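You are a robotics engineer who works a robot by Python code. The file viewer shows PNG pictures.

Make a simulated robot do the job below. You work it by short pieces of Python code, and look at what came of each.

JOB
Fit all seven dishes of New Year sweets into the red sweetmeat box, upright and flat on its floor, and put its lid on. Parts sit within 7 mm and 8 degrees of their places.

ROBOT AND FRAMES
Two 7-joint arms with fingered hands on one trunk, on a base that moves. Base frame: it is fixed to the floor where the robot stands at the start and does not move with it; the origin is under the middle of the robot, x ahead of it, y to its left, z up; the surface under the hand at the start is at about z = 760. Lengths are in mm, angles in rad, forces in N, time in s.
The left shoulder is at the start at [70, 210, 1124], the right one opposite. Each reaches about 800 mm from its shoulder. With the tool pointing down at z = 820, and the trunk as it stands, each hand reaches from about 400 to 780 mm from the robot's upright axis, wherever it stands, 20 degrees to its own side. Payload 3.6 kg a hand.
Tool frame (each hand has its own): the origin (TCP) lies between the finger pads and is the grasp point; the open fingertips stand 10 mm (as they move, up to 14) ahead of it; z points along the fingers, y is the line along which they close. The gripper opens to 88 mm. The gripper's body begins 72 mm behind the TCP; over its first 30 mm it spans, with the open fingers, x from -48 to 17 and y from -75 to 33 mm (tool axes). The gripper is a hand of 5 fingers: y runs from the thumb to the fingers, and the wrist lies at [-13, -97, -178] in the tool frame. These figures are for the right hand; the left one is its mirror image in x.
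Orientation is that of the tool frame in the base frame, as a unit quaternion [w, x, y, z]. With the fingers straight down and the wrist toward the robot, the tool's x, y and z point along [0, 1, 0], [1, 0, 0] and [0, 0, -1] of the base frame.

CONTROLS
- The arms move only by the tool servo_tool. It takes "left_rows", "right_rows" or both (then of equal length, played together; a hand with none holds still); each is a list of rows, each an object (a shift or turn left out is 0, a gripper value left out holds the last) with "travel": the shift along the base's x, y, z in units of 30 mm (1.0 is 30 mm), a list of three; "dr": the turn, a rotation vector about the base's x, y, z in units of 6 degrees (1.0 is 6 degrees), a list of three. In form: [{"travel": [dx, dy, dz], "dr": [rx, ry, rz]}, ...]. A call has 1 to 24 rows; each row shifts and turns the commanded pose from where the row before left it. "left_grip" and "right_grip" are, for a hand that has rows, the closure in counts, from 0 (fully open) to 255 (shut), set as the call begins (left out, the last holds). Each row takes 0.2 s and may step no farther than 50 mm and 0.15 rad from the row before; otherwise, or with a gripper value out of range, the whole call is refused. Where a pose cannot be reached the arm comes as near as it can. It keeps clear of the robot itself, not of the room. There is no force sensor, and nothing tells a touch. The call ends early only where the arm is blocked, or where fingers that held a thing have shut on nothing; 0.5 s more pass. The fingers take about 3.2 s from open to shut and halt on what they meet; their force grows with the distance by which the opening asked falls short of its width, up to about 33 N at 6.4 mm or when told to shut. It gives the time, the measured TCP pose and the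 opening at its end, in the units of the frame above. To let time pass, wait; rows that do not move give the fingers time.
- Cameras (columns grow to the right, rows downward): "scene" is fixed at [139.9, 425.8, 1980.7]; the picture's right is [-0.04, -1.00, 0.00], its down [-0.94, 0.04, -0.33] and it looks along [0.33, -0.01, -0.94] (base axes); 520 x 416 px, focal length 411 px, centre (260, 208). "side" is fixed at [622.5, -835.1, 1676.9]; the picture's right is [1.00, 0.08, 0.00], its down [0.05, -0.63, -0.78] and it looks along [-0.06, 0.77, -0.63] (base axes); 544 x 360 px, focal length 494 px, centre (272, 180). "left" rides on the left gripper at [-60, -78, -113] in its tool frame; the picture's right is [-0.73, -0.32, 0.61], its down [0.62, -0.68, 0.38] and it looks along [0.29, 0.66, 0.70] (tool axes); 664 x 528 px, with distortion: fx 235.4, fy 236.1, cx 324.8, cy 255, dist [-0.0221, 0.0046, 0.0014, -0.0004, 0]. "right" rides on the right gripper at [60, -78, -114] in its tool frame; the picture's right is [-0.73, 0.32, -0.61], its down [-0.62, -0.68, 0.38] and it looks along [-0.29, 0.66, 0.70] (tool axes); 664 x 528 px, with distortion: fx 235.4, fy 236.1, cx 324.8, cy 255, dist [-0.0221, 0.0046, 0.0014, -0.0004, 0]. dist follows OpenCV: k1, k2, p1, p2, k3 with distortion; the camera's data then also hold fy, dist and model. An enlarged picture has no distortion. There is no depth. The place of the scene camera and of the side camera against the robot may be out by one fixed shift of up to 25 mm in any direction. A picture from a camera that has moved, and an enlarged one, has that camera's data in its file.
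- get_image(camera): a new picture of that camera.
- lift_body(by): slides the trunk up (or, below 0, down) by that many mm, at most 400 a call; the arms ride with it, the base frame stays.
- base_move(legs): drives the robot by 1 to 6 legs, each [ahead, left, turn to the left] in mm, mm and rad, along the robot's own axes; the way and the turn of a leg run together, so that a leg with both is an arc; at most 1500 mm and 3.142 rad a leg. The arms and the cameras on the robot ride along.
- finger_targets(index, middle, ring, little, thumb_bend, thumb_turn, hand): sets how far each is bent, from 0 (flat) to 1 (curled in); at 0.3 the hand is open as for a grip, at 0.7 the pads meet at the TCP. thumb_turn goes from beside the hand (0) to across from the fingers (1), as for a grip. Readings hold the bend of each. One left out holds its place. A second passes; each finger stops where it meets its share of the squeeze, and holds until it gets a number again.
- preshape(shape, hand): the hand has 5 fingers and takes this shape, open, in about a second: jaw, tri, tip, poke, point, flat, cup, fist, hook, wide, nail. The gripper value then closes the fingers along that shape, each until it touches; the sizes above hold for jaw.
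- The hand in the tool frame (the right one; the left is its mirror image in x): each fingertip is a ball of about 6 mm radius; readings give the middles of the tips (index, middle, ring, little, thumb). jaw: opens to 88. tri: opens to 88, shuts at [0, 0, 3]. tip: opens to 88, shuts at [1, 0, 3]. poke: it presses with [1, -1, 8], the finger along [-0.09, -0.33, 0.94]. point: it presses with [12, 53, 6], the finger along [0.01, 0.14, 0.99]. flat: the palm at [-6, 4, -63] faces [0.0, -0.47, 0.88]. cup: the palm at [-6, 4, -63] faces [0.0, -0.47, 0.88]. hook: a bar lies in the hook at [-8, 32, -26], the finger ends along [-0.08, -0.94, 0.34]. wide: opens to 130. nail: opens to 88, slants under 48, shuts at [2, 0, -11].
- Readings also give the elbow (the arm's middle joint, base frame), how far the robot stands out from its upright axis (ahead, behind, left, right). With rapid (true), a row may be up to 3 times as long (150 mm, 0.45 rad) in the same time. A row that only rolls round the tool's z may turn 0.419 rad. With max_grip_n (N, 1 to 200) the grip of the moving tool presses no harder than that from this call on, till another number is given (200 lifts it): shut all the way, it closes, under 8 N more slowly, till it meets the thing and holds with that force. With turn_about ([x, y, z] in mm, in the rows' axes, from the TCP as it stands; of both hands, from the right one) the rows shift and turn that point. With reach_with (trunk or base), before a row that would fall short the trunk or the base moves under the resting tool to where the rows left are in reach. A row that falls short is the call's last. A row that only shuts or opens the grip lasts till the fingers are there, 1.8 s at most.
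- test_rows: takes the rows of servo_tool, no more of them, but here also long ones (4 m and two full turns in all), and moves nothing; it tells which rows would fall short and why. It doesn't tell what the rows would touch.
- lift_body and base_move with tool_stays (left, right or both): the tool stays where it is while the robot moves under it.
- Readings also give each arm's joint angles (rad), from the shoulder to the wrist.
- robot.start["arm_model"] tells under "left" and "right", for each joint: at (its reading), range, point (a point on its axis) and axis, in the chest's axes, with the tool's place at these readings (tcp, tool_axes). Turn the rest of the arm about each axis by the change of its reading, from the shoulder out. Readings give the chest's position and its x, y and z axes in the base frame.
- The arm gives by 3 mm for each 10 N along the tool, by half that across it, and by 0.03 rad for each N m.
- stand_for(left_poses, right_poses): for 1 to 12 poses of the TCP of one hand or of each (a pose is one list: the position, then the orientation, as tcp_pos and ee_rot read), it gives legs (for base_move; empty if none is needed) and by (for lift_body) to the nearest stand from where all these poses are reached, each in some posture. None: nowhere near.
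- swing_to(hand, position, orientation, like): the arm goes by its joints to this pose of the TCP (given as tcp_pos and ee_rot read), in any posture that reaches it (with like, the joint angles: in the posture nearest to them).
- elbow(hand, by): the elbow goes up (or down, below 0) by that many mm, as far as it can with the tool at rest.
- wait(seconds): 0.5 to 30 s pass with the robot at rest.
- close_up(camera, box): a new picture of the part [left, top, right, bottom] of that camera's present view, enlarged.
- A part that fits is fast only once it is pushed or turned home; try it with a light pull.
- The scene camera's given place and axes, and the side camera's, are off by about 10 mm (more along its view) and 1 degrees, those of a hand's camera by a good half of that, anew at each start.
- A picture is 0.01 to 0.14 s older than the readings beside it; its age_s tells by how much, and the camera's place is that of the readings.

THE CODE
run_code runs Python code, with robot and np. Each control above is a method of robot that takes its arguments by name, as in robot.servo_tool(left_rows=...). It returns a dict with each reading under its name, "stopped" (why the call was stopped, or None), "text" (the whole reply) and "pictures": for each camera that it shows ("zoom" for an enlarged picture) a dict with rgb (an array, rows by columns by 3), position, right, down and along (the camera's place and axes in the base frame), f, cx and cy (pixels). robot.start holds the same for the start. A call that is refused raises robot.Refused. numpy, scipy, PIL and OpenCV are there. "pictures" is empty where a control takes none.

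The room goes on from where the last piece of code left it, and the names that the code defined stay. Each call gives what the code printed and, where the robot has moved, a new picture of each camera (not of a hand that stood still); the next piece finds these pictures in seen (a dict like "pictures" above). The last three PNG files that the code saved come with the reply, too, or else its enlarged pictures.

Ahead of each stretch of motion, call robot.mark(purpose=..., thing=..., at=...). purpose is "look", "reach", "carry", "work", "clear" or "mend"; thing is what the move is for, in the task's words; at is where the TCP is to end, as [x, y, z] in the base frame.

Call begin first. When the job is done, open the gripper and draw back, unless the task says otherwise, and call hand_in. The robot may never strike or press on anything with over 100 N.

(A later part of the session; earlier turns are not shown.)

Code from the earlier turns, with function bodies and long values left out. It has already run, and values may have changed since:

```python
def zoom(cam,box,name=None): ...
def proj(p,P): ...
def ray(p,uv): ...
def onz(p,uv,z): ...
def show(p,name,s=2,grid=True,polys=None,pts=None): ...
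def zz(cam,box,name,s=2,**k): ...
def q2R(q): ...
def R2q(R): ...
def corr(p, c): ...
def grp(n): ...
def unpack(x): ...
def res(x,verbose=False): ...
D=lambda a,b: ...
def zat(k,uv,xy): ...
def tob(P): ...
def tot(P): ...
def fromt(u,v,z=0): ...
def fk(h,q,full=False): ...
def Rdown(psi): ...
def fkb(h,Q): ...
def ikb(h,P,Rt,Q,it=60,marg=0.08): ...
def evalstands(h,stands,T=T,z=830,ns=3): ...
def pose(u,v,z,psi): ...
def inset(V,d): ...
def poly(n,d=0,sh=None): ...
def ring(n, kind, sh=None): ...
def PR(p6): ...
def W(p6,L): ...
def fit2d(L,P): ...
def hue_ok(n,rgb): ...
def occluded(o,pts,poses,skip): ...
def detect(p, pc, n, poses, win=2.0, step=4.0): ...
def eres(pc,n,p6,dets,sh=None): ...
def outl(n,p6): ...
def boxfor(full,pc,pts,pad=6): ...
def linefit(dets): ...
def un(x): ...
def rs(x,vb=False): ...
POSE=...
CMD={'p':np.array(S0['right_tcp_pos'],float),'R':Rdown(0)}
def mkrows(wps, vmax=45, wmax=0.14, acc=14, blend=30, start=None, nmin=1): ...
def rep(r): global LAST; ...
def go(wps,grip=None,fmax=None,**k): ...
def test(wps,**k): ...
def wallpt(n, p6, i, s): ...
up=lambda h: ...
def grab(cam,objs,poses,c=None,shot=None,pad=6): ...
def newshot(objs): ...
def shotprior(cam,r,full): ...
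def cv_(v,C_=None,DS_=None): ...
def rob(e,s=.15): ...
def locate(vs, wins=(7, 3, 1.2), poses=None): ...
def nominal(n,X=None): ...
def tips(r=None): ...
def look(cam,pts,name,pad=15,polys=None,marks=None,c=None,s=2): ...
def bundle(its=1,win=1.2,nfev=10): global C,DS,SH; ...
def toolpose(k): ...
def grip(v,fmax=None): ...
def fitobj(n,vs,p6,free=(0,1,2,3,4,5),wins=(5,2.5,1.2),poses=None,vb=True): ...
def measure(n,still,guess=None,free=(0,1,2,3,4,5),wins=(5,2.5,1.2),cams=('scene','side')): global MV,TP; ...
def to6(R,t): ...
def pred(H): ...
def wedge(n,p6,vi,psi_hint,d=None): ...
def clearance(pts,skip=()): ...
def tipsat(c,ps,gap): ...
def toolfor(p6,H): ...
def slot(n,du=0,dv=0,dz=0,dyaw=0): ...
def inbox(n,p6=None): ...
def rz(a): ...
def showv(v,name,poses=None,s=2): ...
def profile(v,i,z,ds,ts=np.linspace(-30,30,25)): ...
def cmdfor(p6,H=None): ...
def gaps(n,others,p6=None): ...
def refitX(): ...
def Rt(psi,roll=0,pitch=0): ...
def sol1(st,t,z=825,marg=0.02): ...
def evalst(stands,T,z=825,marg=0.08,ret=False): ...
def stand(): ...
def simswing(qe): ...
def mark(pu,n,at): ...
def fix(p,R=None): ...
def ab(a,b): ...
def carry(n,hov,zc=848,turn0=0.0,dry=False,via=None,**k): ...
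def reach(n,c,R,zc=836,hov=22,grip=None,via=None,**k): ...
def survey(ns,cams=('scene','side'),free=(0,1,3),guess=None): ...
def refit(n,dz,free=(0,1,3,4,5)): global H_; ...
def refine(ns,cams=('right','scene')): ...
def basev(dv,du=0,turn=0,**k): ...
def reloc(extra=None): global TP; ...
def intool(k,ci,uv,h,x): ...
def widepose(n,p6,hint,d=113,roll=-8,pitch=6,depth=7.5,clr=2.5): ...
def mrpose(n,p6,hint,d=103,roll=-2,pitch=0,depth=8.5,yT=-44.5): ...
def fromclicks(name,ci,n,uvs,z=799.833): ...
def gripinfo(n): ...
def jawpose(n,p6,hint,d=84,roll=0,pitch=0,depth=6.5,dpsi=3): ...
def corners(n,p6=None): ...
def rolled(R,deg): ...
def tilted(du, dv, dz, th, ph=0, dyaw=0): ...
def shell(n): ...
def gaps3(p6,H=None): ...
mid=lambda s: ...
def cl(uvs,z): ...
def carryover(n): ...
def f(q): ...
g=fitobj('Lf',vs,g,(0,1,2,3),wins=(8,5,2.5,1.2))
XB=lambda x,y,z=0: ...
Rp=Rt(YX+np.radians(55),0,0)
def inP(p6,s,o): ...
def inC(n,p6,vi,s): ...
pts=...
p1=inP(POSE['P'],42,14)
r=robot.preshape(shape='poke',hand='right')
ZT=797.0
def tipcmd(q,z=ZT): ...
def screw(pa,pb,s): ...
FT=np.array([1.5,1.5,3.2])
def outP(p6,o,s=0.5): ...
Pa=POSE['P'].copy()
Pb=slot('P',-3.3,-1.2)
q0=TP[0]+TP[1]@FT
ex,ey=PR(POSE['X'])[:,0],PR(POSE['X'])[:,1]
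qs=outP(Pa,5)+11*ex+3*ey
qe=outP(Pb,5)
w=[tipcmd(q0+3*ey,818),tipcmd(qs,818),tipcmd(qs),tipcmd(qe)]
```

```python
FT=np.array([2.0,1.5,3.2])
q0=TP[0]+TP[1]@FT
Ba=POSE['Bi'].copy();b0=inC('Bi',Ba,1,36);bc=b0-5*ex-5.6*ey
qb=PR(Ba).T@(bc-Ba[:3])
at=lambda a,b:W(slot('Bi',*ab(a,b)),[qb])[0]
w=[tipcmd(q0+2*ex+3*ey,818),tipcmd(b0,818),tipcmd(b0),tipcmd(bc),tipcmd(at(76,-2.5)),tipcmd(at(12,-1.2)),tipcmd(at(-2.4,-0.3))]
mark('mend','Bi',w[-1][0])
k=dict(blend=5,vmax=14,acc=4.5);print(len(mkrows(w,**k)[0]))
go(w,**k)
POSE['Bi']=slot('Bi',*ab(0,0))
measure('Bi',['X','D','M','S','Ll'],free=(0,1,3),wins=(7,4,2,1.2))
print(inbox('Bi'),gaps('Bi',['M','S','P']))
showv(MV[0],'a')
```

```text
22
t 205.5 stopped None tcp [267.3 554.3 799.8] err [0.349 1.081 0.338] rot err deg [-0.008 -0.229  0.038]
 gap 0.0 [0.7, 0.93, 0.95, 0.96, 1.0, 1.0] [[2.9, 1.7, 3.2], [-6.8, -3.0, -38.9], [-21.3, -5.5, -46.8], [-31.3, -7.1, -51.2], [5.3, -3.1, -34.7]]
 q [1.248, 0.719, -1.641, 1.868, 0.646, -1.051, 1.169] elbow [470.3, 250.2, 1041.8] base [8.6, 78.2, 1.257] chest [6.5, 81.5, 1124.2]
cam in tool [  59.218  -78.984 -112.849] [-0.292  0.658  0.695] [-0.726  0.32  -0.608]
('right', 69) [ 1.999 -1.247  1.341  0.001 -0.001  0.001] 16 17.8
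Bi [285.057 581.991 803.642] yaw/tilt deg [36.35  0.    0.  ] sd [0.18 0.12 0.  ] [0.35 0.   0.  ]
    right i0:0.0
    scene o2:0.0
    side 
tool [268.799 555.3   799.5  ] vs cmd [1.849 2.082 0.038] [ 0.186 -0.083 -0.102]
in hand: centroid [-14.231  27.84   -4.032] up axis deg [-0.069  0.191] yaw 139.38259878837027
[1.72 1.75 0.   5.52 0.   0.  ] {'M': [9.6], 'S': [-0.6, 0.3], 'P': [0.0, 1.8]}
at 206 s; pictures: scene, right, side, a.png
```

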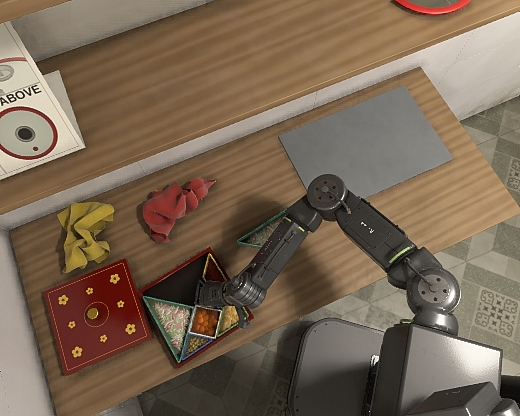

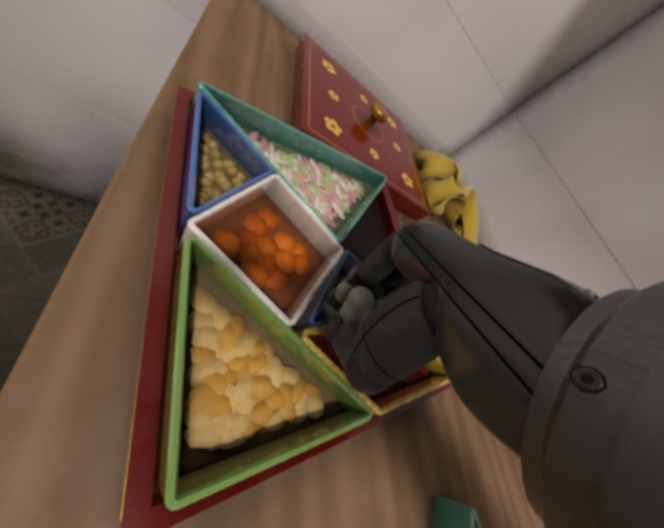

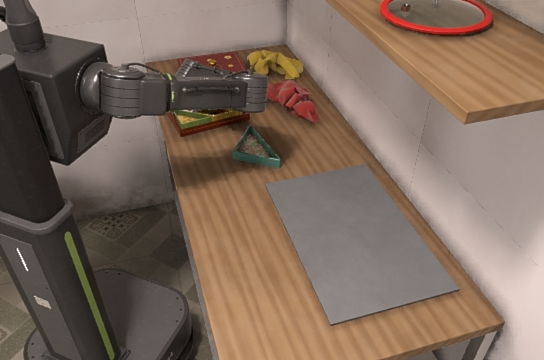

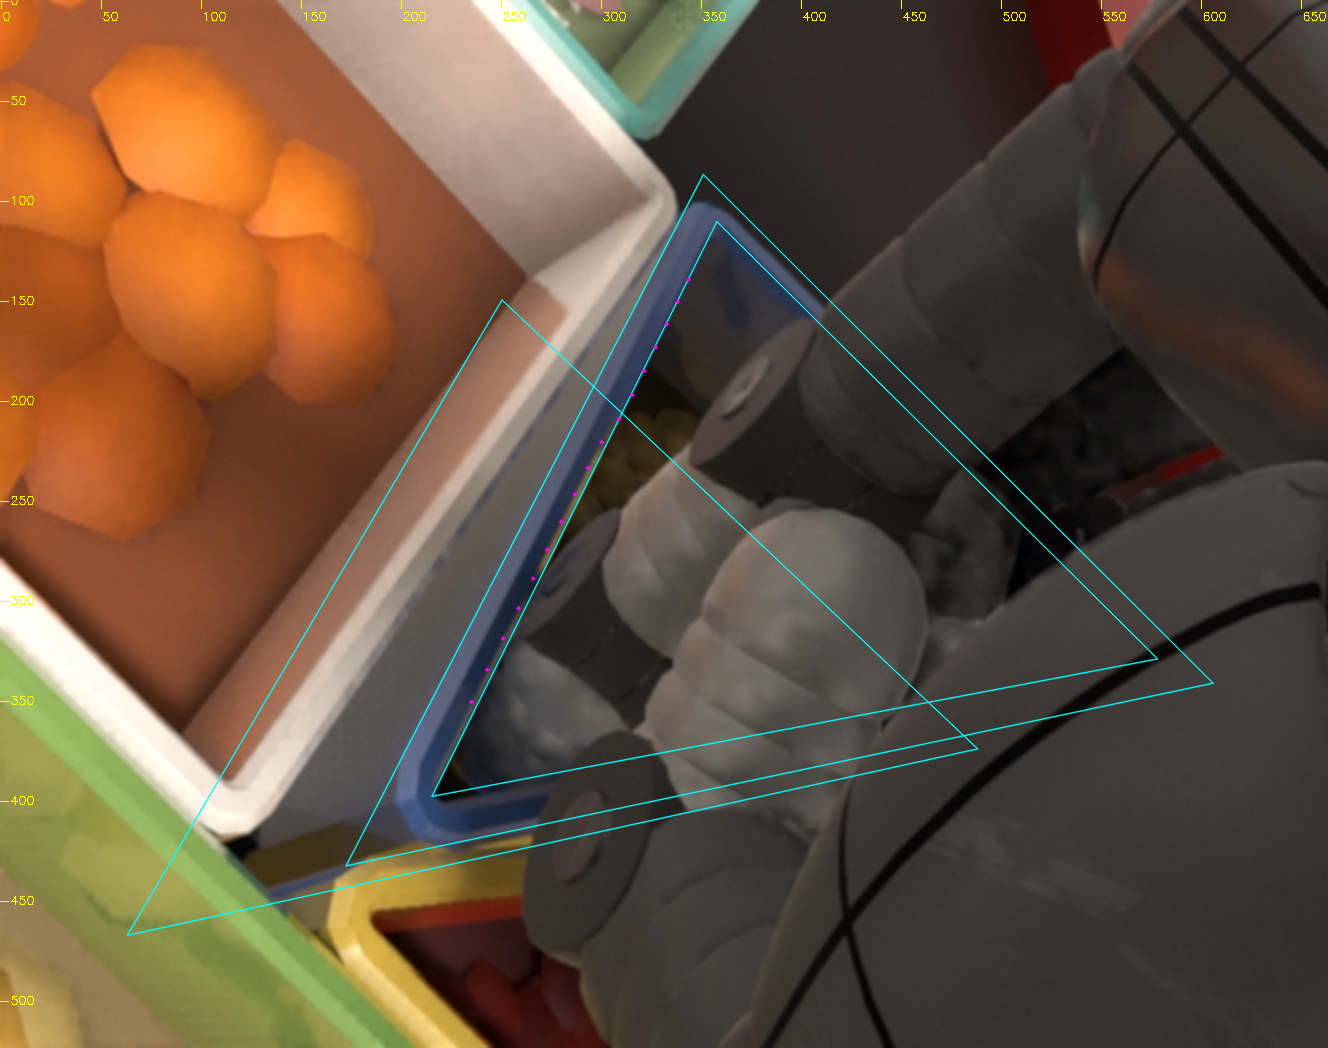

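```python
q0=TP[0]+TP[1]@FT
def outB(p6,o,s=0.62):
    V=poly('Bi');return W(p6,[np.r_[V[0]*(1-s)+V[2]*s+o*np.array([1,1])/2**.5,0]])[0]
Bb=slot('Bi',*ab(-2.7,-0.5))
qs=outB(POSE['Bi'],13);qe=outB(Bb,4.6)
go([tipcmd(q0+3*ex+1.5*ey,818),tipcmd(qs,818),tipcmd(qs),tipcmd(qe)],blend=5,vmax=14,acc=4.5)
POSE['Bi']=Bb.copy()
measure('Bi',['X','D','M','S','Ll'],free=(0,1,3),wins=(4,2,1.2))
print(inbox('Bi'),gaps('Bi',['M','S','P']))
showv(MV[0],'a')
survey(['X','Ll'],cams=('scene',))
```

```text
t 208.6 stopped None tcp [313.  594.7 799.1] err [ 0.49  -2.091 -1.059] rot err deg [-0.008 -0.229  0.038]
 gap 0.0 [0.69, 0.93, 0.95, 0.96, 1.0, 1.0] [[2.6, 2.6, 4.3], [-6.8, -3.0, -38.9], [-21.3, -5.5, -46.8], [-31.3, -7.1, -51.2], [5.3, -3.1, -34.7]]
 q [1.278, 0.702, -1.623, 1.648, 0.782, -0.916, 0.979] elbow [470.6, 258.7, 1048.6] base [8.6, 78.3, 1.257] chest [6.7, 81.4, 1123.8]
cam in tool [  59.667  -75.507 -113.35 ] [-0.291  0.657  0.695] [-0.727  0.321 -0.607]
('right', 70) [ 2.073 -0.818 -0.13   0.     0.     0.001] 15 9.3
Bi [285.506 576.723 803.642] yaw/tilt deg [30.5  0.   0. ] sd [0.1  0.09 0.  ] [0.27 0.   0.  ]
    right o2:-0.2 i0:-0.1 b0:-1.4
    scene o2:0.0 i0:-0.1
    side i1:0.6
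tool [314.219 597.864 800.194] vs cmd [1.709 1.073 0.034] [ 0.135 -0.135 -0.114]
in hand: centroid [ 27.048 -23.216  -3.565] up axis deg [-0.125  0.145] yaw 145.22316010514731
[-0.6  -3.01  0.   -0.33  0.    0.  ] {'M': [6.6], 'S': [2.5, 2.9, 3.0, 4.8], 'P': [-0.5, -0.2, -0.1, 2.5]}
X [265.69  611.043 785.707] yaw/tilt deg [30.82  0.    0.  ] sd [0.08 0.09 0.  ] [0.05 0.   0.  ]
    scene o0:-0.0 o1:0.1 o2:-0.1 o3:0.1
Ll [220.748 670.985 803.642] yaw/tilt deg [30.84  0.    0.  ] sd [0.11 0.09 0.  ] [0.08 0.   0.  ]
    scene o0:0.1 o2:0.0 i1:-0.1
Ll [-7.88  1.22  0.    0.01  0.    0.  ] a,b [-4.71  6.43] {'near': -1.2, 'left': -0.2}
at 209 s; pictures: scene, right, side, a.png
```

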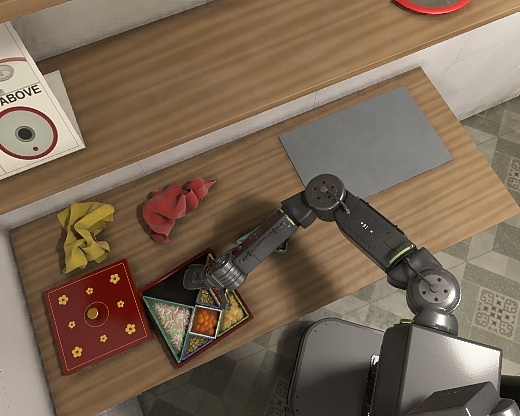

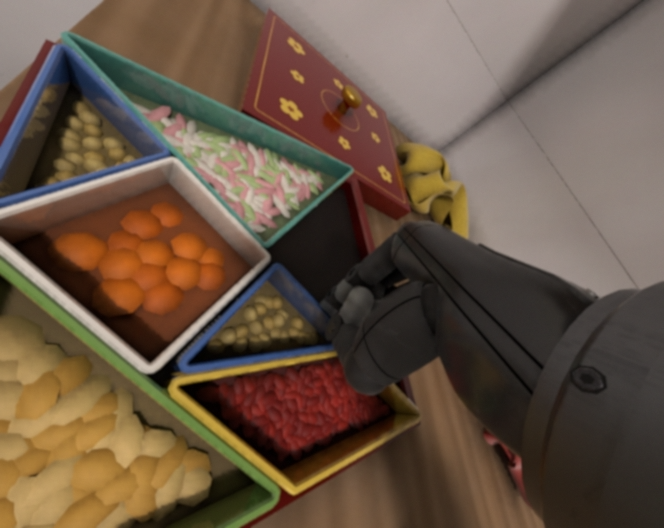

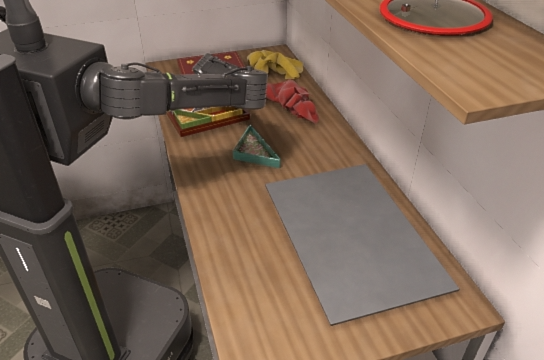

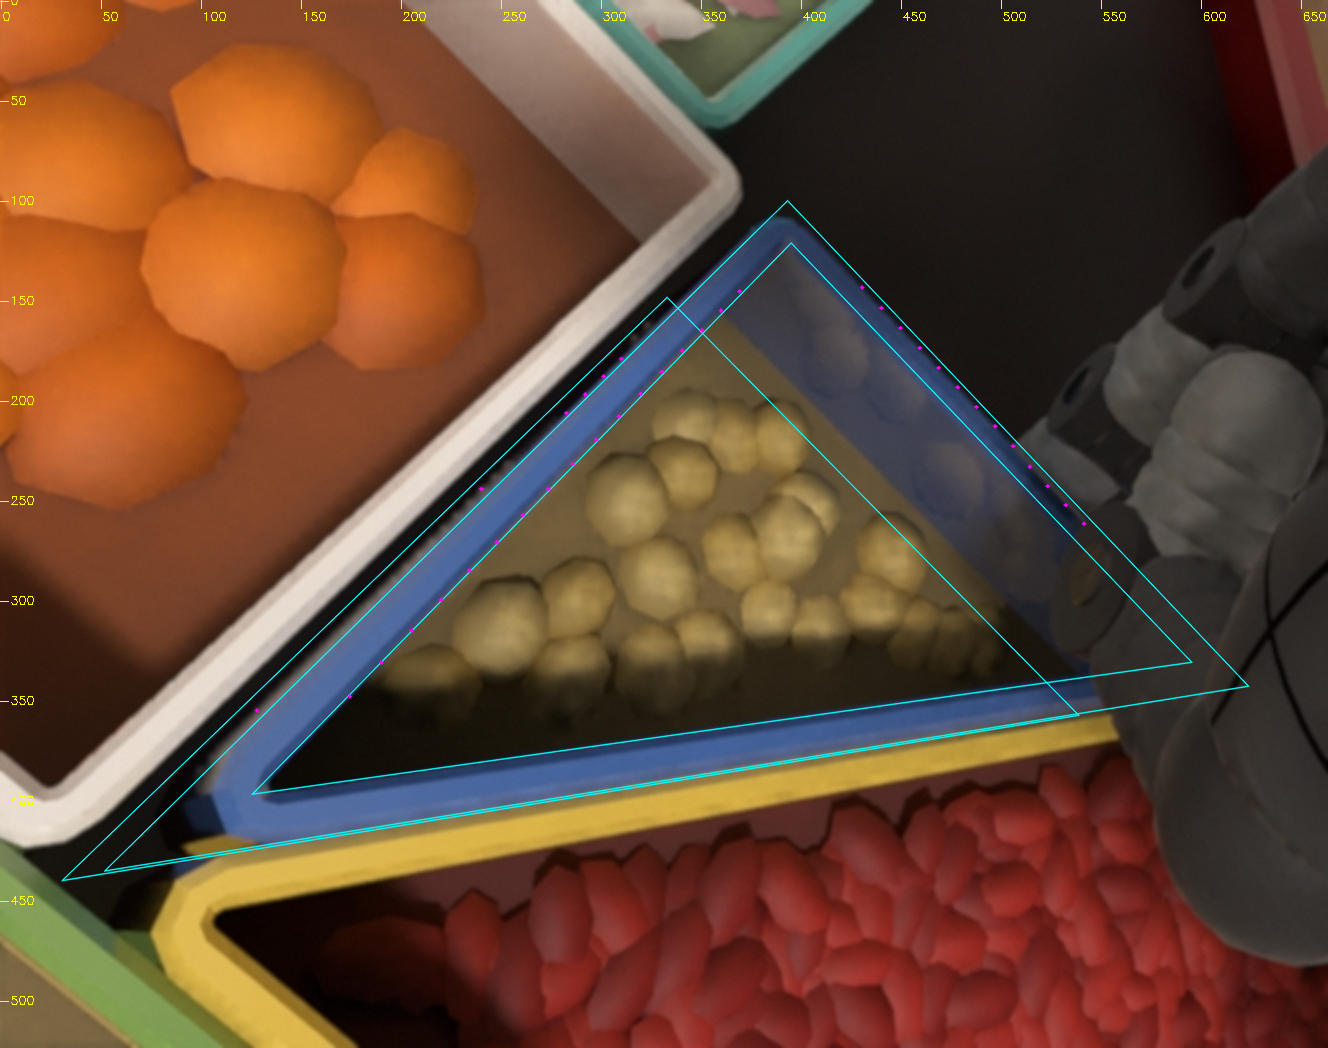

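```python
q0=TP[0]+TP[1]@FT
sl=-2.0*TP[1][:,1]
l0=inC('Ll',POSE['Ll'],0,40)+sl;l1=inC('Ll',POSE['Ll'],0,25)+sl
w=[tipcmd(q0+3*ex+4*ey,818),tipcmd(l0-[0,1],818),tipcmd(l0-[0,1],798),tipcmd(l1-[0,1],798),tipcmd(l1-[0,1]+2.5*ex,798)]
mark('mend','Ll',w[-1][0])
go(w,blend=5,vmax=24,acc=4.5)
g=POSE['Ll'].copy();g[:3]+=2*ex
measure('Ll',['X','D','M','S','P'],guess=g,free=(0,1,3),wins=(4,2,1.2))
print(inbox('Ll'),gaps('Ll',['Bo','S']))
showv(MV[0],'a')
```

```text
Traceback (most recent call last):
  File "code97", line 4, in <module>
    w=[tipcmd(q0+3*ex+4*ey,818),tipcmd(l0-[0,1],818),tipcmd(l0-[0,1],798),tipcmd(l1-[0,1],798),tipcmd(l1-[0,1]+2.5*ex,798)]
                                       ~~^~~~~~
ValueError: operands could not be broadcast together with shapes (3,) (2,)
at 209 s; pictures: none, as the robot has not moved
```

```python
o=np.array([0,1.,0])
w=[tipcmd(q0+3*ex+4*ey,818),tipcmd(l0-o,818),tipcmd(l0-o,798),tipcmd(l1-o,798),tipcmd(l1-o+2.5*ex,798)]
mark('mend','Ll',w[-1][0])
go(w,blend=5,vmax=24,acc=4.5)
g=POSE['Ll'].copy();g[:3]+=2*ex
measure('Ll',['X','D','M','S','P'],guess=g,free=(0,1,3),wins=(4,2,1.2))
print(inbox('Ll'),gaps('Ll',['Bo','S']))
showv(MV[0],'a')
```

```text
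t 211.7 stopped None tcp [283.3 732.9 800.4] err [ 0.765  0.014 -0.766] rot err deg [-0.123 -0.225  0.038]
 gap 0.0 [0.71, 0.93, 0.95, 0.96, 1.0, 1.0] [[1.6, 0.6, 2.3], [-6.8, -3.0, -38.9], [-21.3, -5.5, -46.8], [-31.3, -7.1, -51.2], [5.3, -3.1, -34.7]]
 q [1.311, 0.19, -1.571, 0.798, 1.087, -0.775, 0.553] elbow [348.4, 353.9, 1046.1] base [8.6, 78.2, 1.257] chest [6.4, 81.4, 1123.8]
cam in tool [  60.201  -77.88  -114.402] [-0.291  0.658  0.694] [-0.727  0.319 -0.608]
('right', 71) [ 1.47  -0.465  1.011  0.001 -0.002 -0.001] 6 1.2
Ll [221.411 671.425 803.642] yaw/tilt deg [30.89  0.    0.  ] sd [0.07 0.09 0.  ] [0.07 0.   0.  ]
    right o0:0.1 o2:0.1
    scene o0:0.1 o2:0.0 i1:-0.1
    side i2:-0.1 b2:-0.0
tool [283.704 734.223 801.223] vs cmd [1.168 1.336 0.057] [ 0.059 -0.065 -0.022]
in hand: centroid [ 57.538 -67.176  -2.555] up axis deg [-0.061  0.064] yaw 144.92082737933347
[-7.09  1.26  0.    0.07  0.    0.  ] {'near': -0.5, 'left': -0.3, 'Bo': [1.0, 1.1], 'S': [0.9, 1.0, 3.2]}
at 212 s; pictures: scene, right, side, a.png
```

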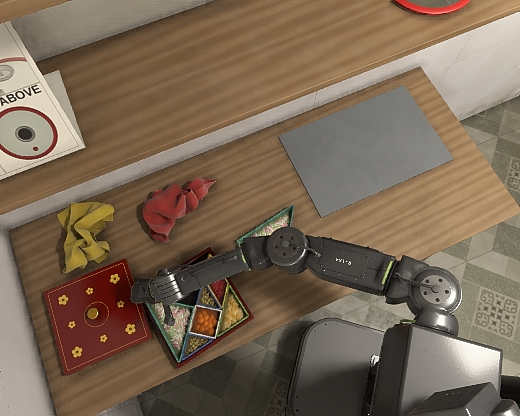

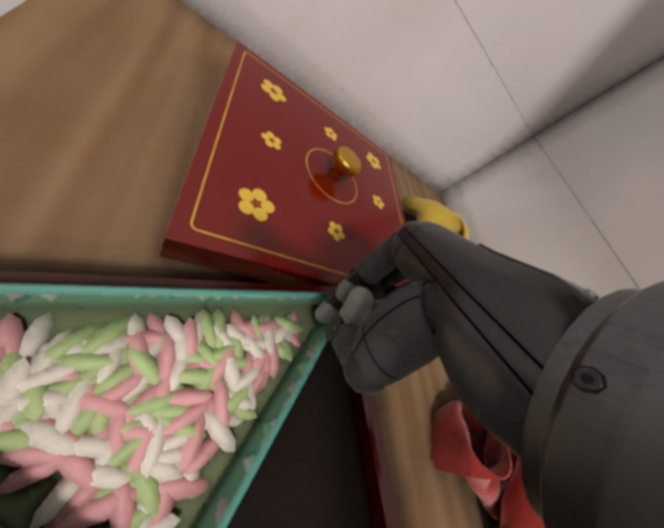

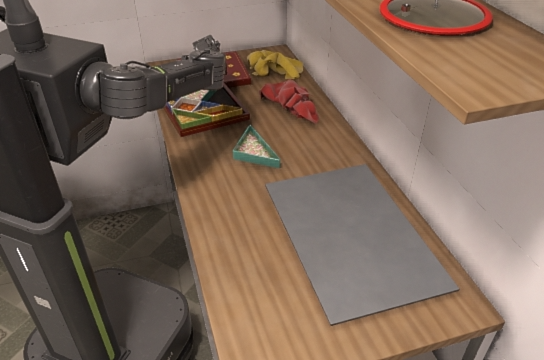

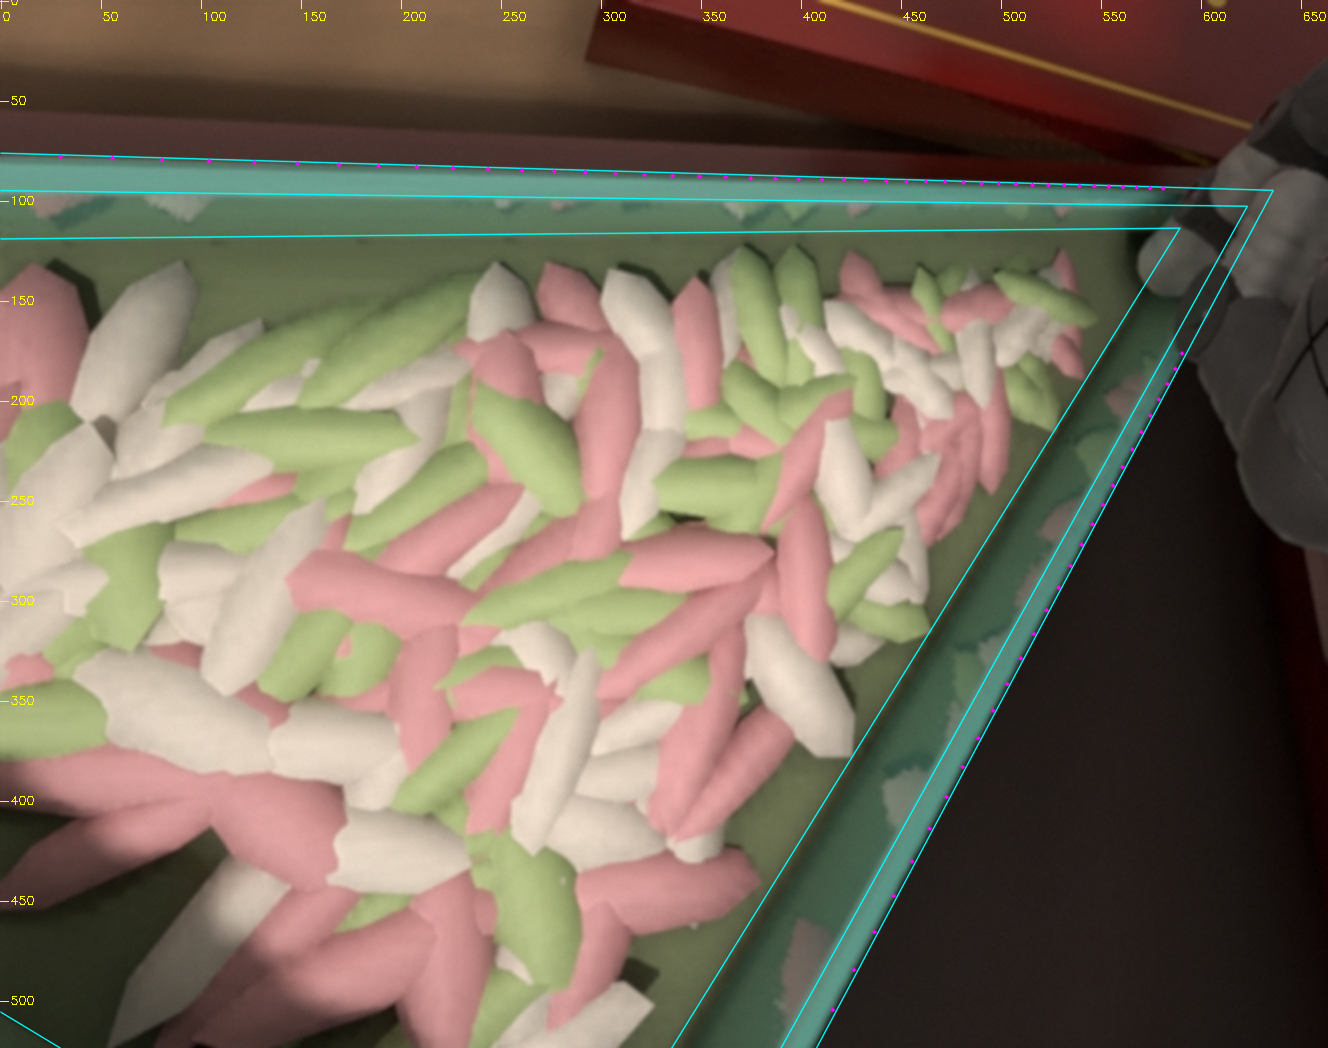

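```python
go([(CMD['p']+3.3*ex,None)],vmax=2,acc=2.5)
g=POSE['Ll'].copy();g[:3]+=3*ex
measure('Ll',['X','D','M','S','P'],guess=g,free=(0,1,3),wins=(4,2,1.2))
print(inbox('Ll'),gaps('Ll',['Bo','S']))
survey(['X','M','S','Bi','P','Bo'],cams=('scene',))
g=POSE['Lf'].copy();g[2]=795
vs=sum([grab(c,['Lf'],{**POSE,'Lf':g},shot=-1)[0] for c in ('scene','side')],[])
g[:2]+=[0,-3]
POSE['Lf']=fitobj('Lf',vs,g,(0,1,2,3),wins=(3,2,1.2))
showv(vs[0],'a');showv(vs[1],'b')
```

```text
t 212.4 stopped None tcp [285.1 734.2 800.7] err [-0.269 -0.378 -0.466] rot err deg [-0.123 -0.225  0.038]
 gap 0.0 [0.71, 0.93, 0.95, 0.96, 1.0, 1.0] [[1.6, 0.6, 2.3], [-6.8, -3.0, -38.9], [-21.3, -5.5, -46.8], [-31.3, -7.1, -51.2], [5.3, -3.1, -34.7]]
 q [1.311, 0.187, -1.567, 0.782, 1.096, -0.771, 0.538] elbow [348.2, 356.1, 1046.8] base [8.6, 78.2, 1.257] chest [6.5, 81.7, 1123.8]
cam in tool [  59.567  -78.336 -114.298] [-0.292  0.658  0.694] [-0.726  0.32  -0.609]
('right', 72) [ 1.737 -0.94   1.59   0.001 -0.002  0.001] 6 1.1
Ll [224.128 673.097 803.642] yaw/tilt deg [30.9  0.   0. ] sd [0.07 0.08 0.  ] [0.07 0.   0.  ]
    right o0:0.1 o2:0.1
    scene o0:0.1 o2:0.0 i1:-0.1
    side i1:-0.0 i2:-0.1 b2:-0.0
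tool [286.337 735.848 801.455] vs cmd [0.968 1.27  0.289] [ 0.091 -0.108 -0.042]
in hand: centroid [ 57.433 -67.142  -2.404] up axis deg [-0.102  0.099] yaw 144.8903959992781
[-3.9   1.3   0.    0.08  0.    0.  ] {'near': 2.7, 'left': -0.4, 'Bo': [3.3, 3.4, 4.7], 'S': [3.2, 3.3, 4.0]}
X [265.628 611.049 785.707] yaw/tilt deg [30.88  0.    0.  ] sd [0.09 0.08 0.  ] [0.06 0.   0.  ]
    scene o0:-0.0 o1:0.0 o2:-0.1 o3:0.1
M [239.899 508.731 803.642] yaw/tilt deg [30.85  0.    0.  ] sd [0.12 0.08 0.  ] [0.12 0.   0.  ]
    scene o0:0.1 o1:0.1 i2:-0.1
S [218.105 579.187 803.642] yaw/tilt deg [30.68  0.    0.  ] sd [0.11 0.1  0.  ] [0.26 0.   0.  ]
    scene o0:-0.2 o3:0.0 i2:0.2
Bi [282.863 575.251 803.642] yaw/tilt deg [30.93  0.    0.  ] sd [0.12 0.11 0.  ] [0.34 0.   0.  ]
    scene o2:-0.0 i0:-0.0
P [329.618 551.393 803.642] yaw/tilt deg [30.89  0.    0.  ] sd [0.18 0.1  0.  ] [0.1 0.  0. ]
    scene o0:-0.1 o2:-0.1 i3:-0.0
Bo [159.652 607.186 803.642] yaw/tilt deg [30.77  0.    0.  ] sd [0.17 0.14 0.  ] [0.22 0.   0.  ]
    scene o2:0.0 i0:-0.0
M [-1.31 -1.33  0.   -0.03  0.    0.  ] a,b [-1.87 -0.01] {'near': -0.3, 'right': -0.3, 'S': [-0.5, -0.4, 1.6], 'Bi': [4.2], 'P': [-0.2, -0.1, 2.8], 'Bo': [10.0, 10.0]}
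S [-2.18 -2.96  0.   -0.2   0.    0.  ] a,b [-3.63 -0.55] {'near': 0.5, 'M': [-0.5, -0.4, 1.6], 'Bi': [0.2, 0.2, 0.5, 1.9], 'P': [5.4, 5.4], 'Bo': [0.1, 0.2, 0.2, 2.0]}
Bi [-3.58 -2.93  0.    0.05  0.    0.  ] a,b [-4.6   0.46] {'M': [4.2], 'S': [0.2, 0.2, 0.5, 1.9], 'P': [-0.0, -0.0, 0.1]}
P [-3.18 -1.6   0.    0.01  0.    0.  ] a,b [-3.38  1.12] {'right': -0.6, 'M': [-0.2, -0.1, 2.8], 'S': [5.4, 5.4], 'Bi': [-0.0, -0.0, 0.1]}
Bo [-1.34 -3.89  0.   -0.11  0.    0.  ] a,b [-3.7 -1.8] {'near': -0.4, 'M': [10.0, 10.0], 'S': [0.1, 0.2, 0.2, 2.0]}
Lf [466.668 385.39  791.607] yaw/tilt deg [31.8  0.   0. ] sd [0.17 0.61 0.45] [0.08 0.   0.  ]
    scene o0:-0.1
    side o0:-0.1 o1:-0.1 i2:0.1 b2:-0.1
at 212 s; pictures: scene, side, a.png, b.png
```

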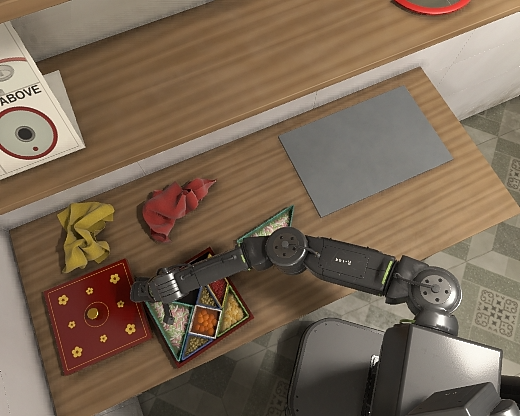

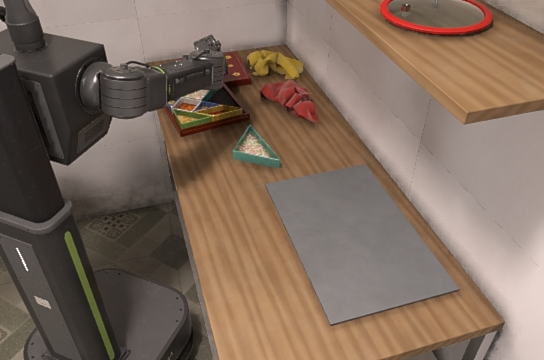

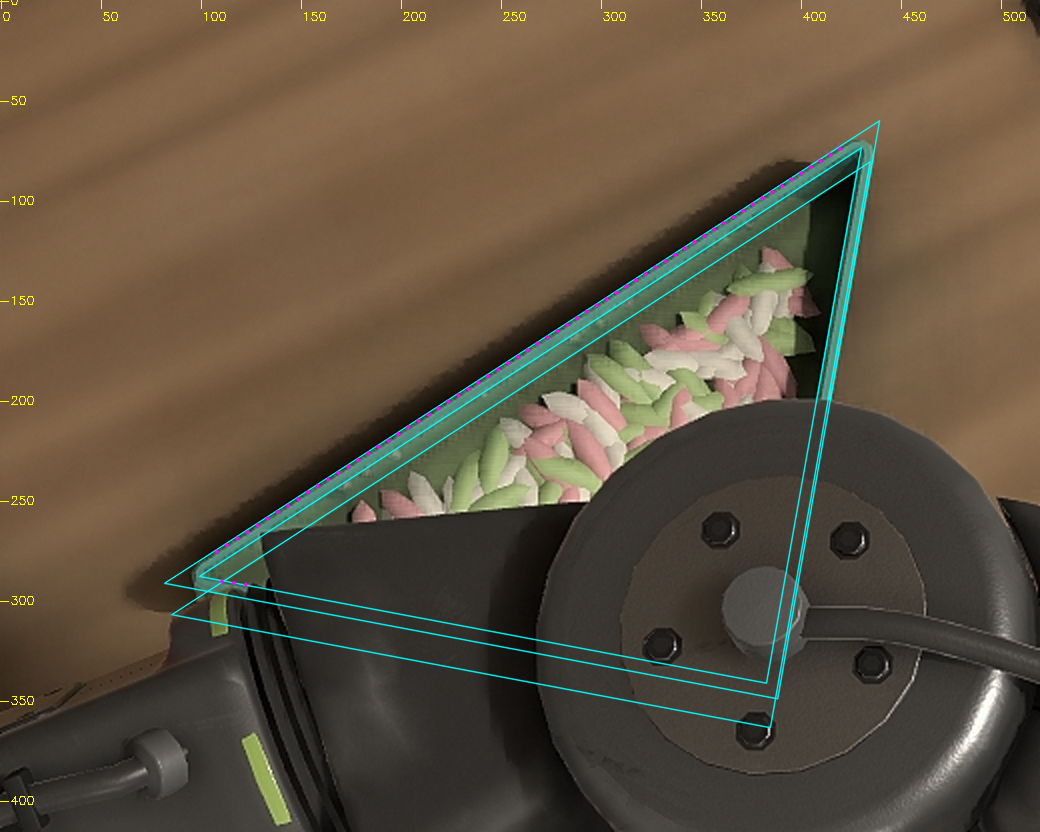

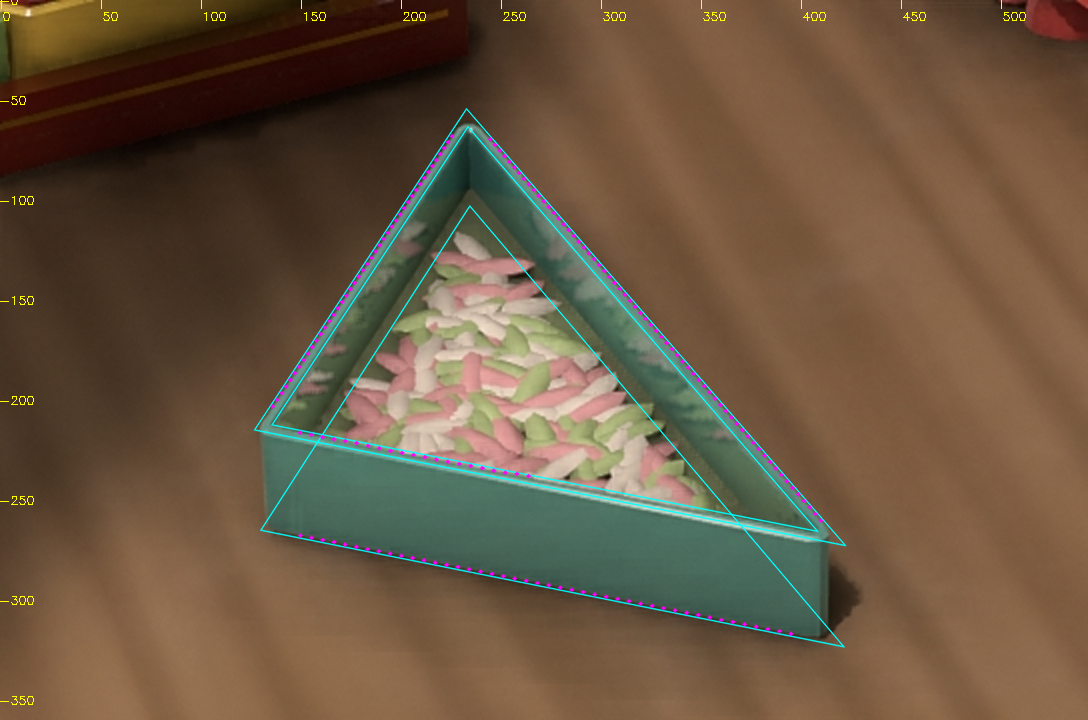

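```python
POSE['Lf'][:3]=[466.7,385.2,791.75]
t,R=jawpose('Lf',POSE['Lf'],33,depth=9,pitch=0,roll=0)
mark('reach','Lf',t)
p0=CMD['p']-4*ex-2.5*ey
go([(p0+up(3),None),(np.r_[p0[:2],828],None),(XB(85,-110,42),None),(np.r_[t[:2],824],R)],blend=10,vmax=49,acc=12)
r=robot.preshape(shape='jaw',hand='right');rep(r)
Lf0=POSE['Lf'].copy()
H_=measure('Lf',[],free=(0,1,3));POSE['Lf']=Lf0.copy();reloc()
showv(MV[0],'a')
survey(['X','D','M','S','Bi','P','Bo','Ll'],cams=('scene',))
look('scene',W(POSE['X'],[[-125,-125,0],[125,125,20],[-125,125,0],[125,-125,20]]),'b',pad=5)
```

```text
t 216.2 stopped None tcp [485.9 361.3 823.6] err [-0.223  0.169 -0.4  ] rot err deg [-0.22   0.065 -0.187]
 gap 0.0 [0.71, 0.93, 0.95, 0.96, 1.0, 1.0] [[2.0, 0.4, 2.6], [-6.8, -3.0, -38.9], [-21.3, -5.5, -46.8], [-31.3, -7.1, -51.2], [5.3, -3.1, -34.7]]
 q [1.162, 1.562, -1.618, 2.239, 0.606, -0.946, 1.312] elbow [526.5, 15.3, 1109.8] base [8.6, 78.2, 1.257] chest [7.7, 80.5, 1123.1]
t 217.1 stopped None tcp [486.  361.5 823.6] err [-0.123  0.369 -0.4  ] rot err deg [-0.22   0.065 -0.187]
 gap 81.8 [0.31, 0.34, 0.37, 0.41, 0.33, 0.97] [[4.8, 49.4, 3.1], [-9.3, 44.3, 4.0], [-23.9, 42.6, 1.7], [-37.5, 41.2, -12.8], [-0.4, -48.1, 1.9]]
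 q [1.162, 1.562, -1.618, 2.238, 0.607, -0.946, 1.312] elbow [526.5, 15.3, 1109.8] base [8.6, 78.2, 1.257] chest [7.7, 80.5, 1123.1]
cam in tool [  58.335  -78.726 -114.965] [-0.29   0.658  0.695] [-0.725  0.323 -0.608]
Lf [466.735 385.363 791.75 ] yaw/tilt deg [31.8  0.   0. ] sd [0.07 0.09 0.  ] [0.07 0.   0.  ]
    right o0:-1.7 i1:-1.2 b1:-1.4 b2:-0.3
    scene o0:-0.1 i1:0.1
    side o0:-0.1 o1:-0.1 i2:-0.1 b2:-0.0
tool [486.3   360.879 824.208] vs cmd [ 0.177 -0.253  0.208] [-0.125  0.022 -0.142]
in hand: centroid [29.744 10.029 32.412] up axis deg [-0.049 -0.117] yaw 115.36710184791968
('right', 73) [ 1.678 -0.439 -1.046  0.002 -0.001 -0.001] 3 0.3
tool [487.063 360.042 826.602] [ 0.94  -1.089  2.602] [ 1.063 -1.458  3.002]
X [265.699 611.063 785.707] yaw/tilt deg [30.84  0.    0.  ] sd [0.08 0.08 0.  ] [0.05 0.   0.  ]
    scene o0:-0.1 o1:0.1 o2:-0.0 o3:0.1
D [250.092 883.484 785.238] yaw/tilt deg [21.24  0.    0.  ] sd [0.08 0.08 0.  ] [0.05 0.   0.  ]
    scene o0:-0.0 o1:-0.0 o2:-0.0 o3:-0.0
M [239.899 508.735 803.642] yaw/tilt deg [30.85  0.    0.  ] sd [0.12 0.08 0.  ] [0.12 0.   0.  ]
    scene o0:0.1 o1:0.1 i2:-0.1
S [218.106 579.218 803.642] yaw/tilt deg [30.7  0.   0. ] sd [0.11 0.1  0.  ] [0.25 0.   0.  ]
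    scene o0:-0.2 o3:-0.0 i2:0.2
Bi [282.845 575.233 803.642] yaw/tilt deg [30.9  0.   0. ] sd [0.12 0.12 0.  ] [0.29 0.   0.  ]
    scene o2:-0.0 i0:-0.0
P [329.59  551.384 803.642] yaw/tilt deg [30.88  0.    0.  ] sd [0.14 0.06 0.  ] [0.08 0.   0.  ]
    scene o0:-0.1 o1:-0.0 o2:-0.1 i3:0.0
Bo [159.621 607.153 803.642] yaw/tilt deg [30.73  0.    0.  ] sd [0.17 0.14 0.  ] [0.22 0.   0.  ]
    scene o2:-0.0 i0:-0.0
Ll [224.245 673.081 803.642] yaw/tilt deg [30.82  0.    0.  ] sd [0.11 0.09 0.  ] [0.08 0.   0.  ]
    scene o0:0.1 o2:0.0 i1:-0.1
M [-1.33 -1.35  0.    0.01  0.    0.  ] a,b [-1.9  -0.01] {'near': -0.3, 'right': -0.3, 'S': [-0.5, -0.3, 1.6], 'Bi': [4.2], 'P': [-0.2, -0.2, 2.8], 'Bo': [10.0, 10.0]}
S [-2.23 -2.94  0.   -0.15  0.    0.  ] a,b [-3.66 -0.5 ] {'near': 0.5, 'M': [-0.5, -0.3, 1.6], 'Bi': [0.2, 0.3, 0.4, 1.9], 'P': [5.4, 5.4], 'Bo': [0.1, 0.2, 0.2, 2.0], 'Ll': [3.1, 3.2, 4.1]}
Bi [-3.65 -2.91  0.    0.06  0.    0.  ] a,b [-4.64  0.52] {'M': [4.2], 'S': [0.2, 0.3, 0.4, 1.9], 'P': [-0.0, 0.0, 0.0], 'Ll': [8.8, 8.8]}
P [-3.22 -1.55  0.    0.04  0.    0.  ] a,b [-3.37  1.18] {'right': -0.5, 'M': [-0.2, -0.2, 2.8], 'S': [5.4, 5.4], 'Bi': [-0.0, 0.0, 0.0]}
Bo [-1.48 -3.93  0.   -0.11  0.    0.  ] a,b [-3.83 -1.73] {'near': -0.5, 'M': [10.0, 10.0], 'S': [0.1, 0.2, 0.2, 2.0], 'Ll': [3.3, 3.4, 4.7]}
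Ll [-3.8   1.22  0.   -0.03  0.    0.  ] a,b [-1.82  3.55] {'near': 2.9, 'left': -0.2, 'S': [3.1, 3.2, 4.1], 'Bi': [8.8, 8.8], 'Bo': [3.3, 3.4, 4.7]}
at 217 s; pictures: scene, right, side, a.png, b.png
```

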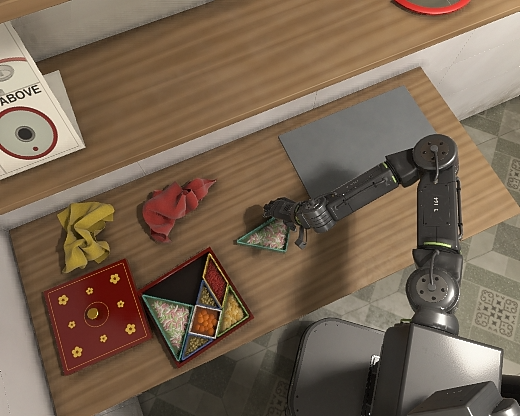

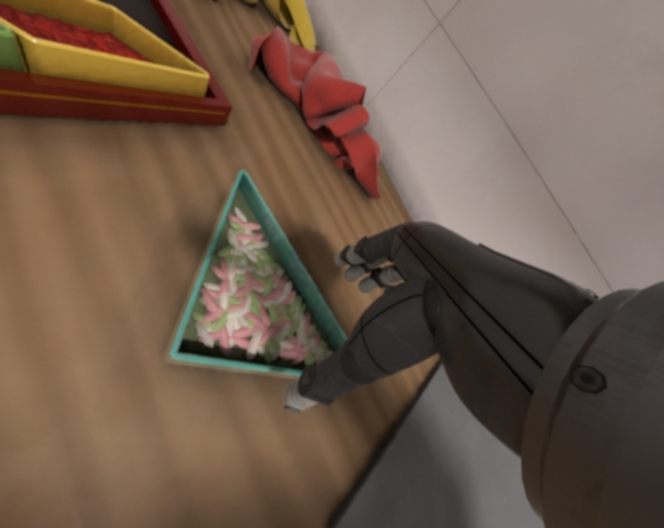

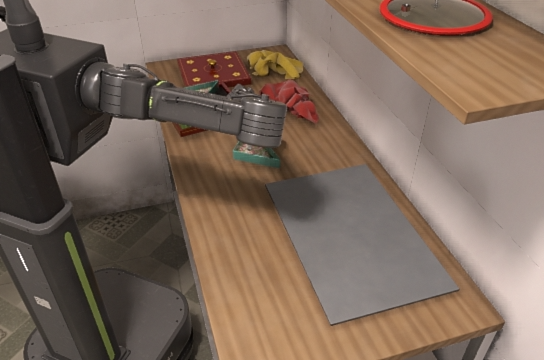

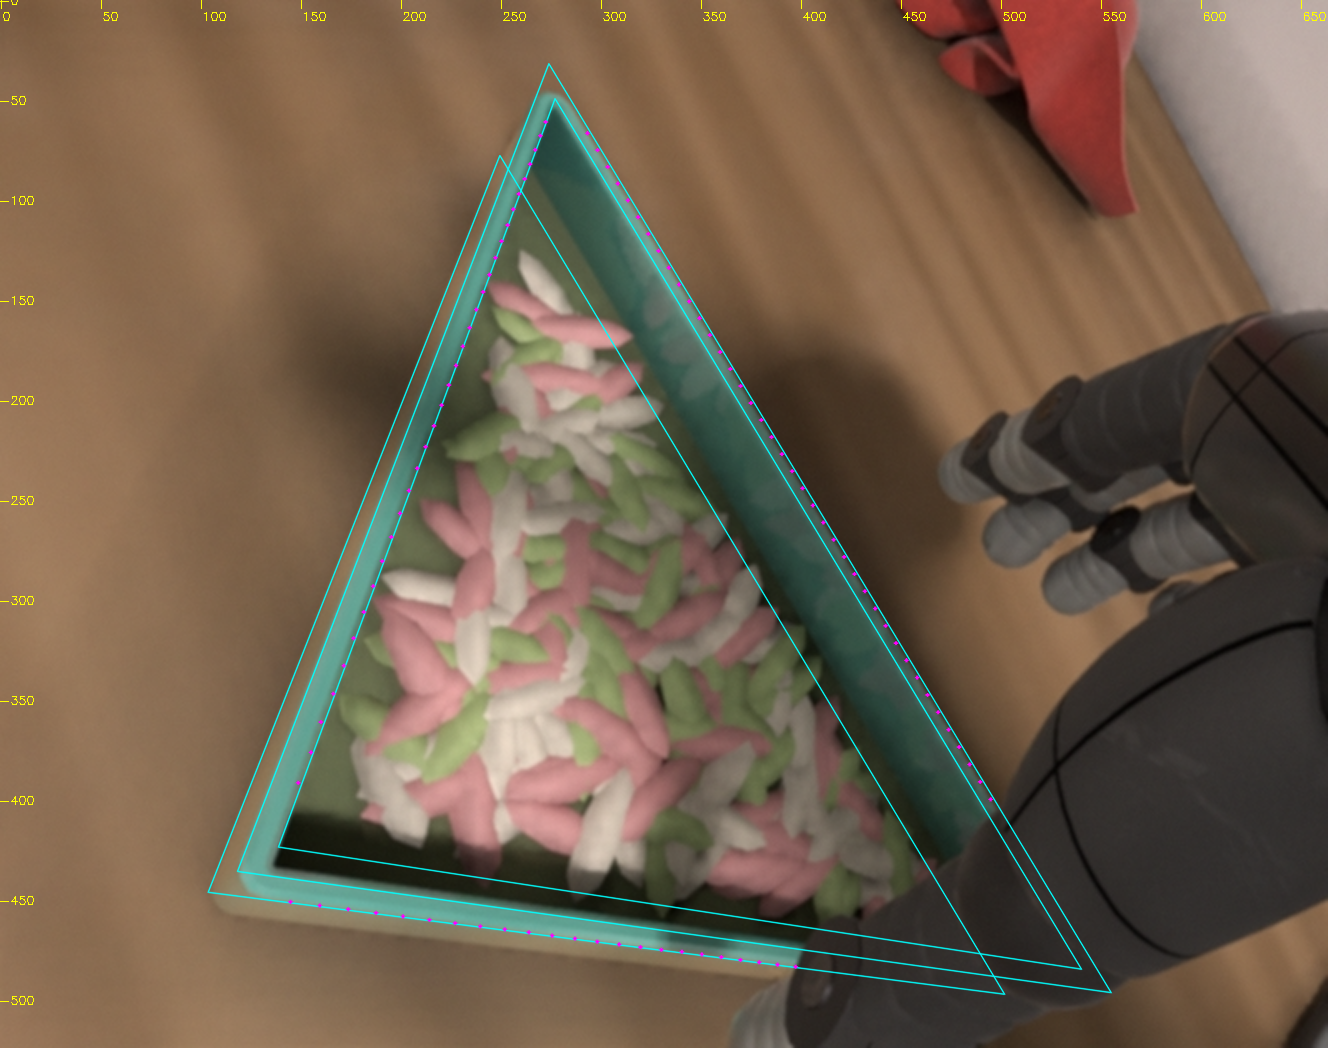

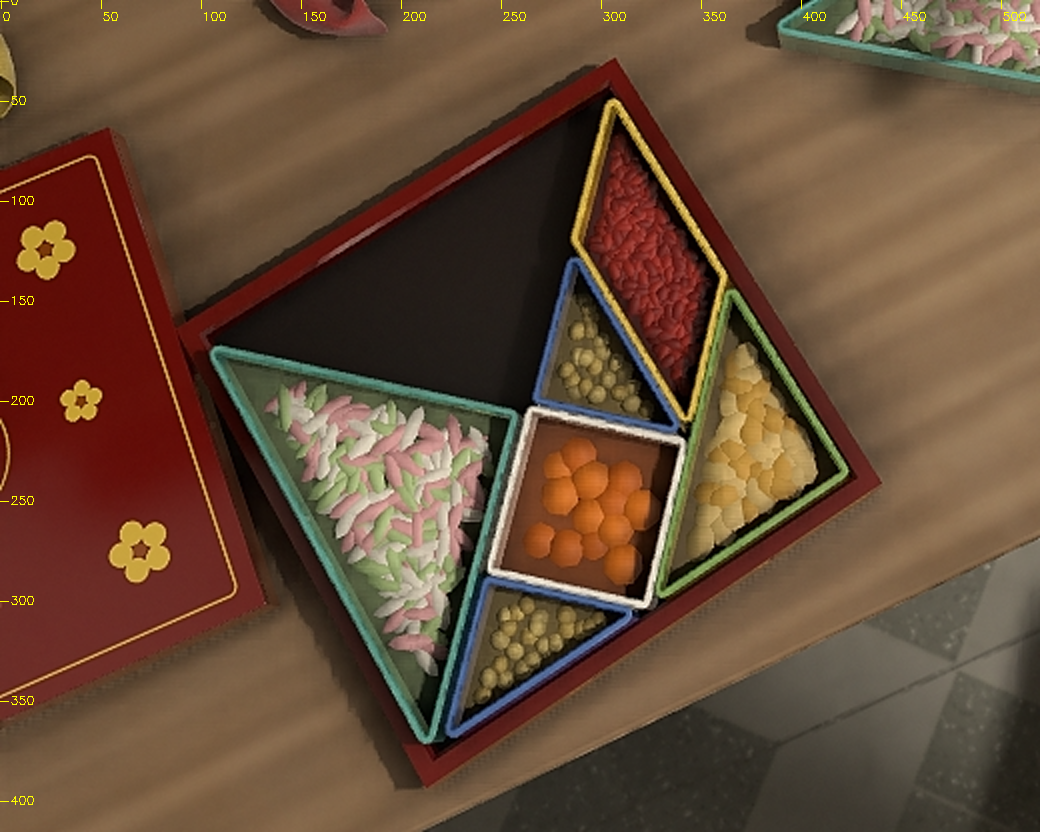

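```python
g=np.array([465.5,381.3,795,np.radians(31.8),0,0])
H_=measure('Lf',[],guess=g,free=(0,1,2,3),wins=(2,1.2,1))
showv(MV[0],'a');showv(MV[1],'b');showv(MV[2],'c')
```

```text
cam in tool [  58.335  -78.726 -114.965] [-0.29   0.658  0.695] [-0.725  0.323 -0.608]
Lf [466.729 385.569 791.489] yaw/tilt deg [31.83  0.    0.  ] sd [0.07 0.1  0.11] [0.06 0.   0.  ]
    right o0:-1.6 i1:-0.9 b1:-1.5 b2:-0.2
    scene o0:-0.1 i1:0.3
    side o0:-0.1 o1:-0.0 i2:-0.0 b2:-0.1
tool [486.3   360.879 824.208] vs cmd [ 0.177 -0.253  0.208] [-0.125  0.022 -0.142]
in hand: centroid [29.861 10.199 32.672] up axis deg [-0.049 -0.117] yaw 115.32772123609234
at 217 s; pictures: a.png, b.png, c.png
```

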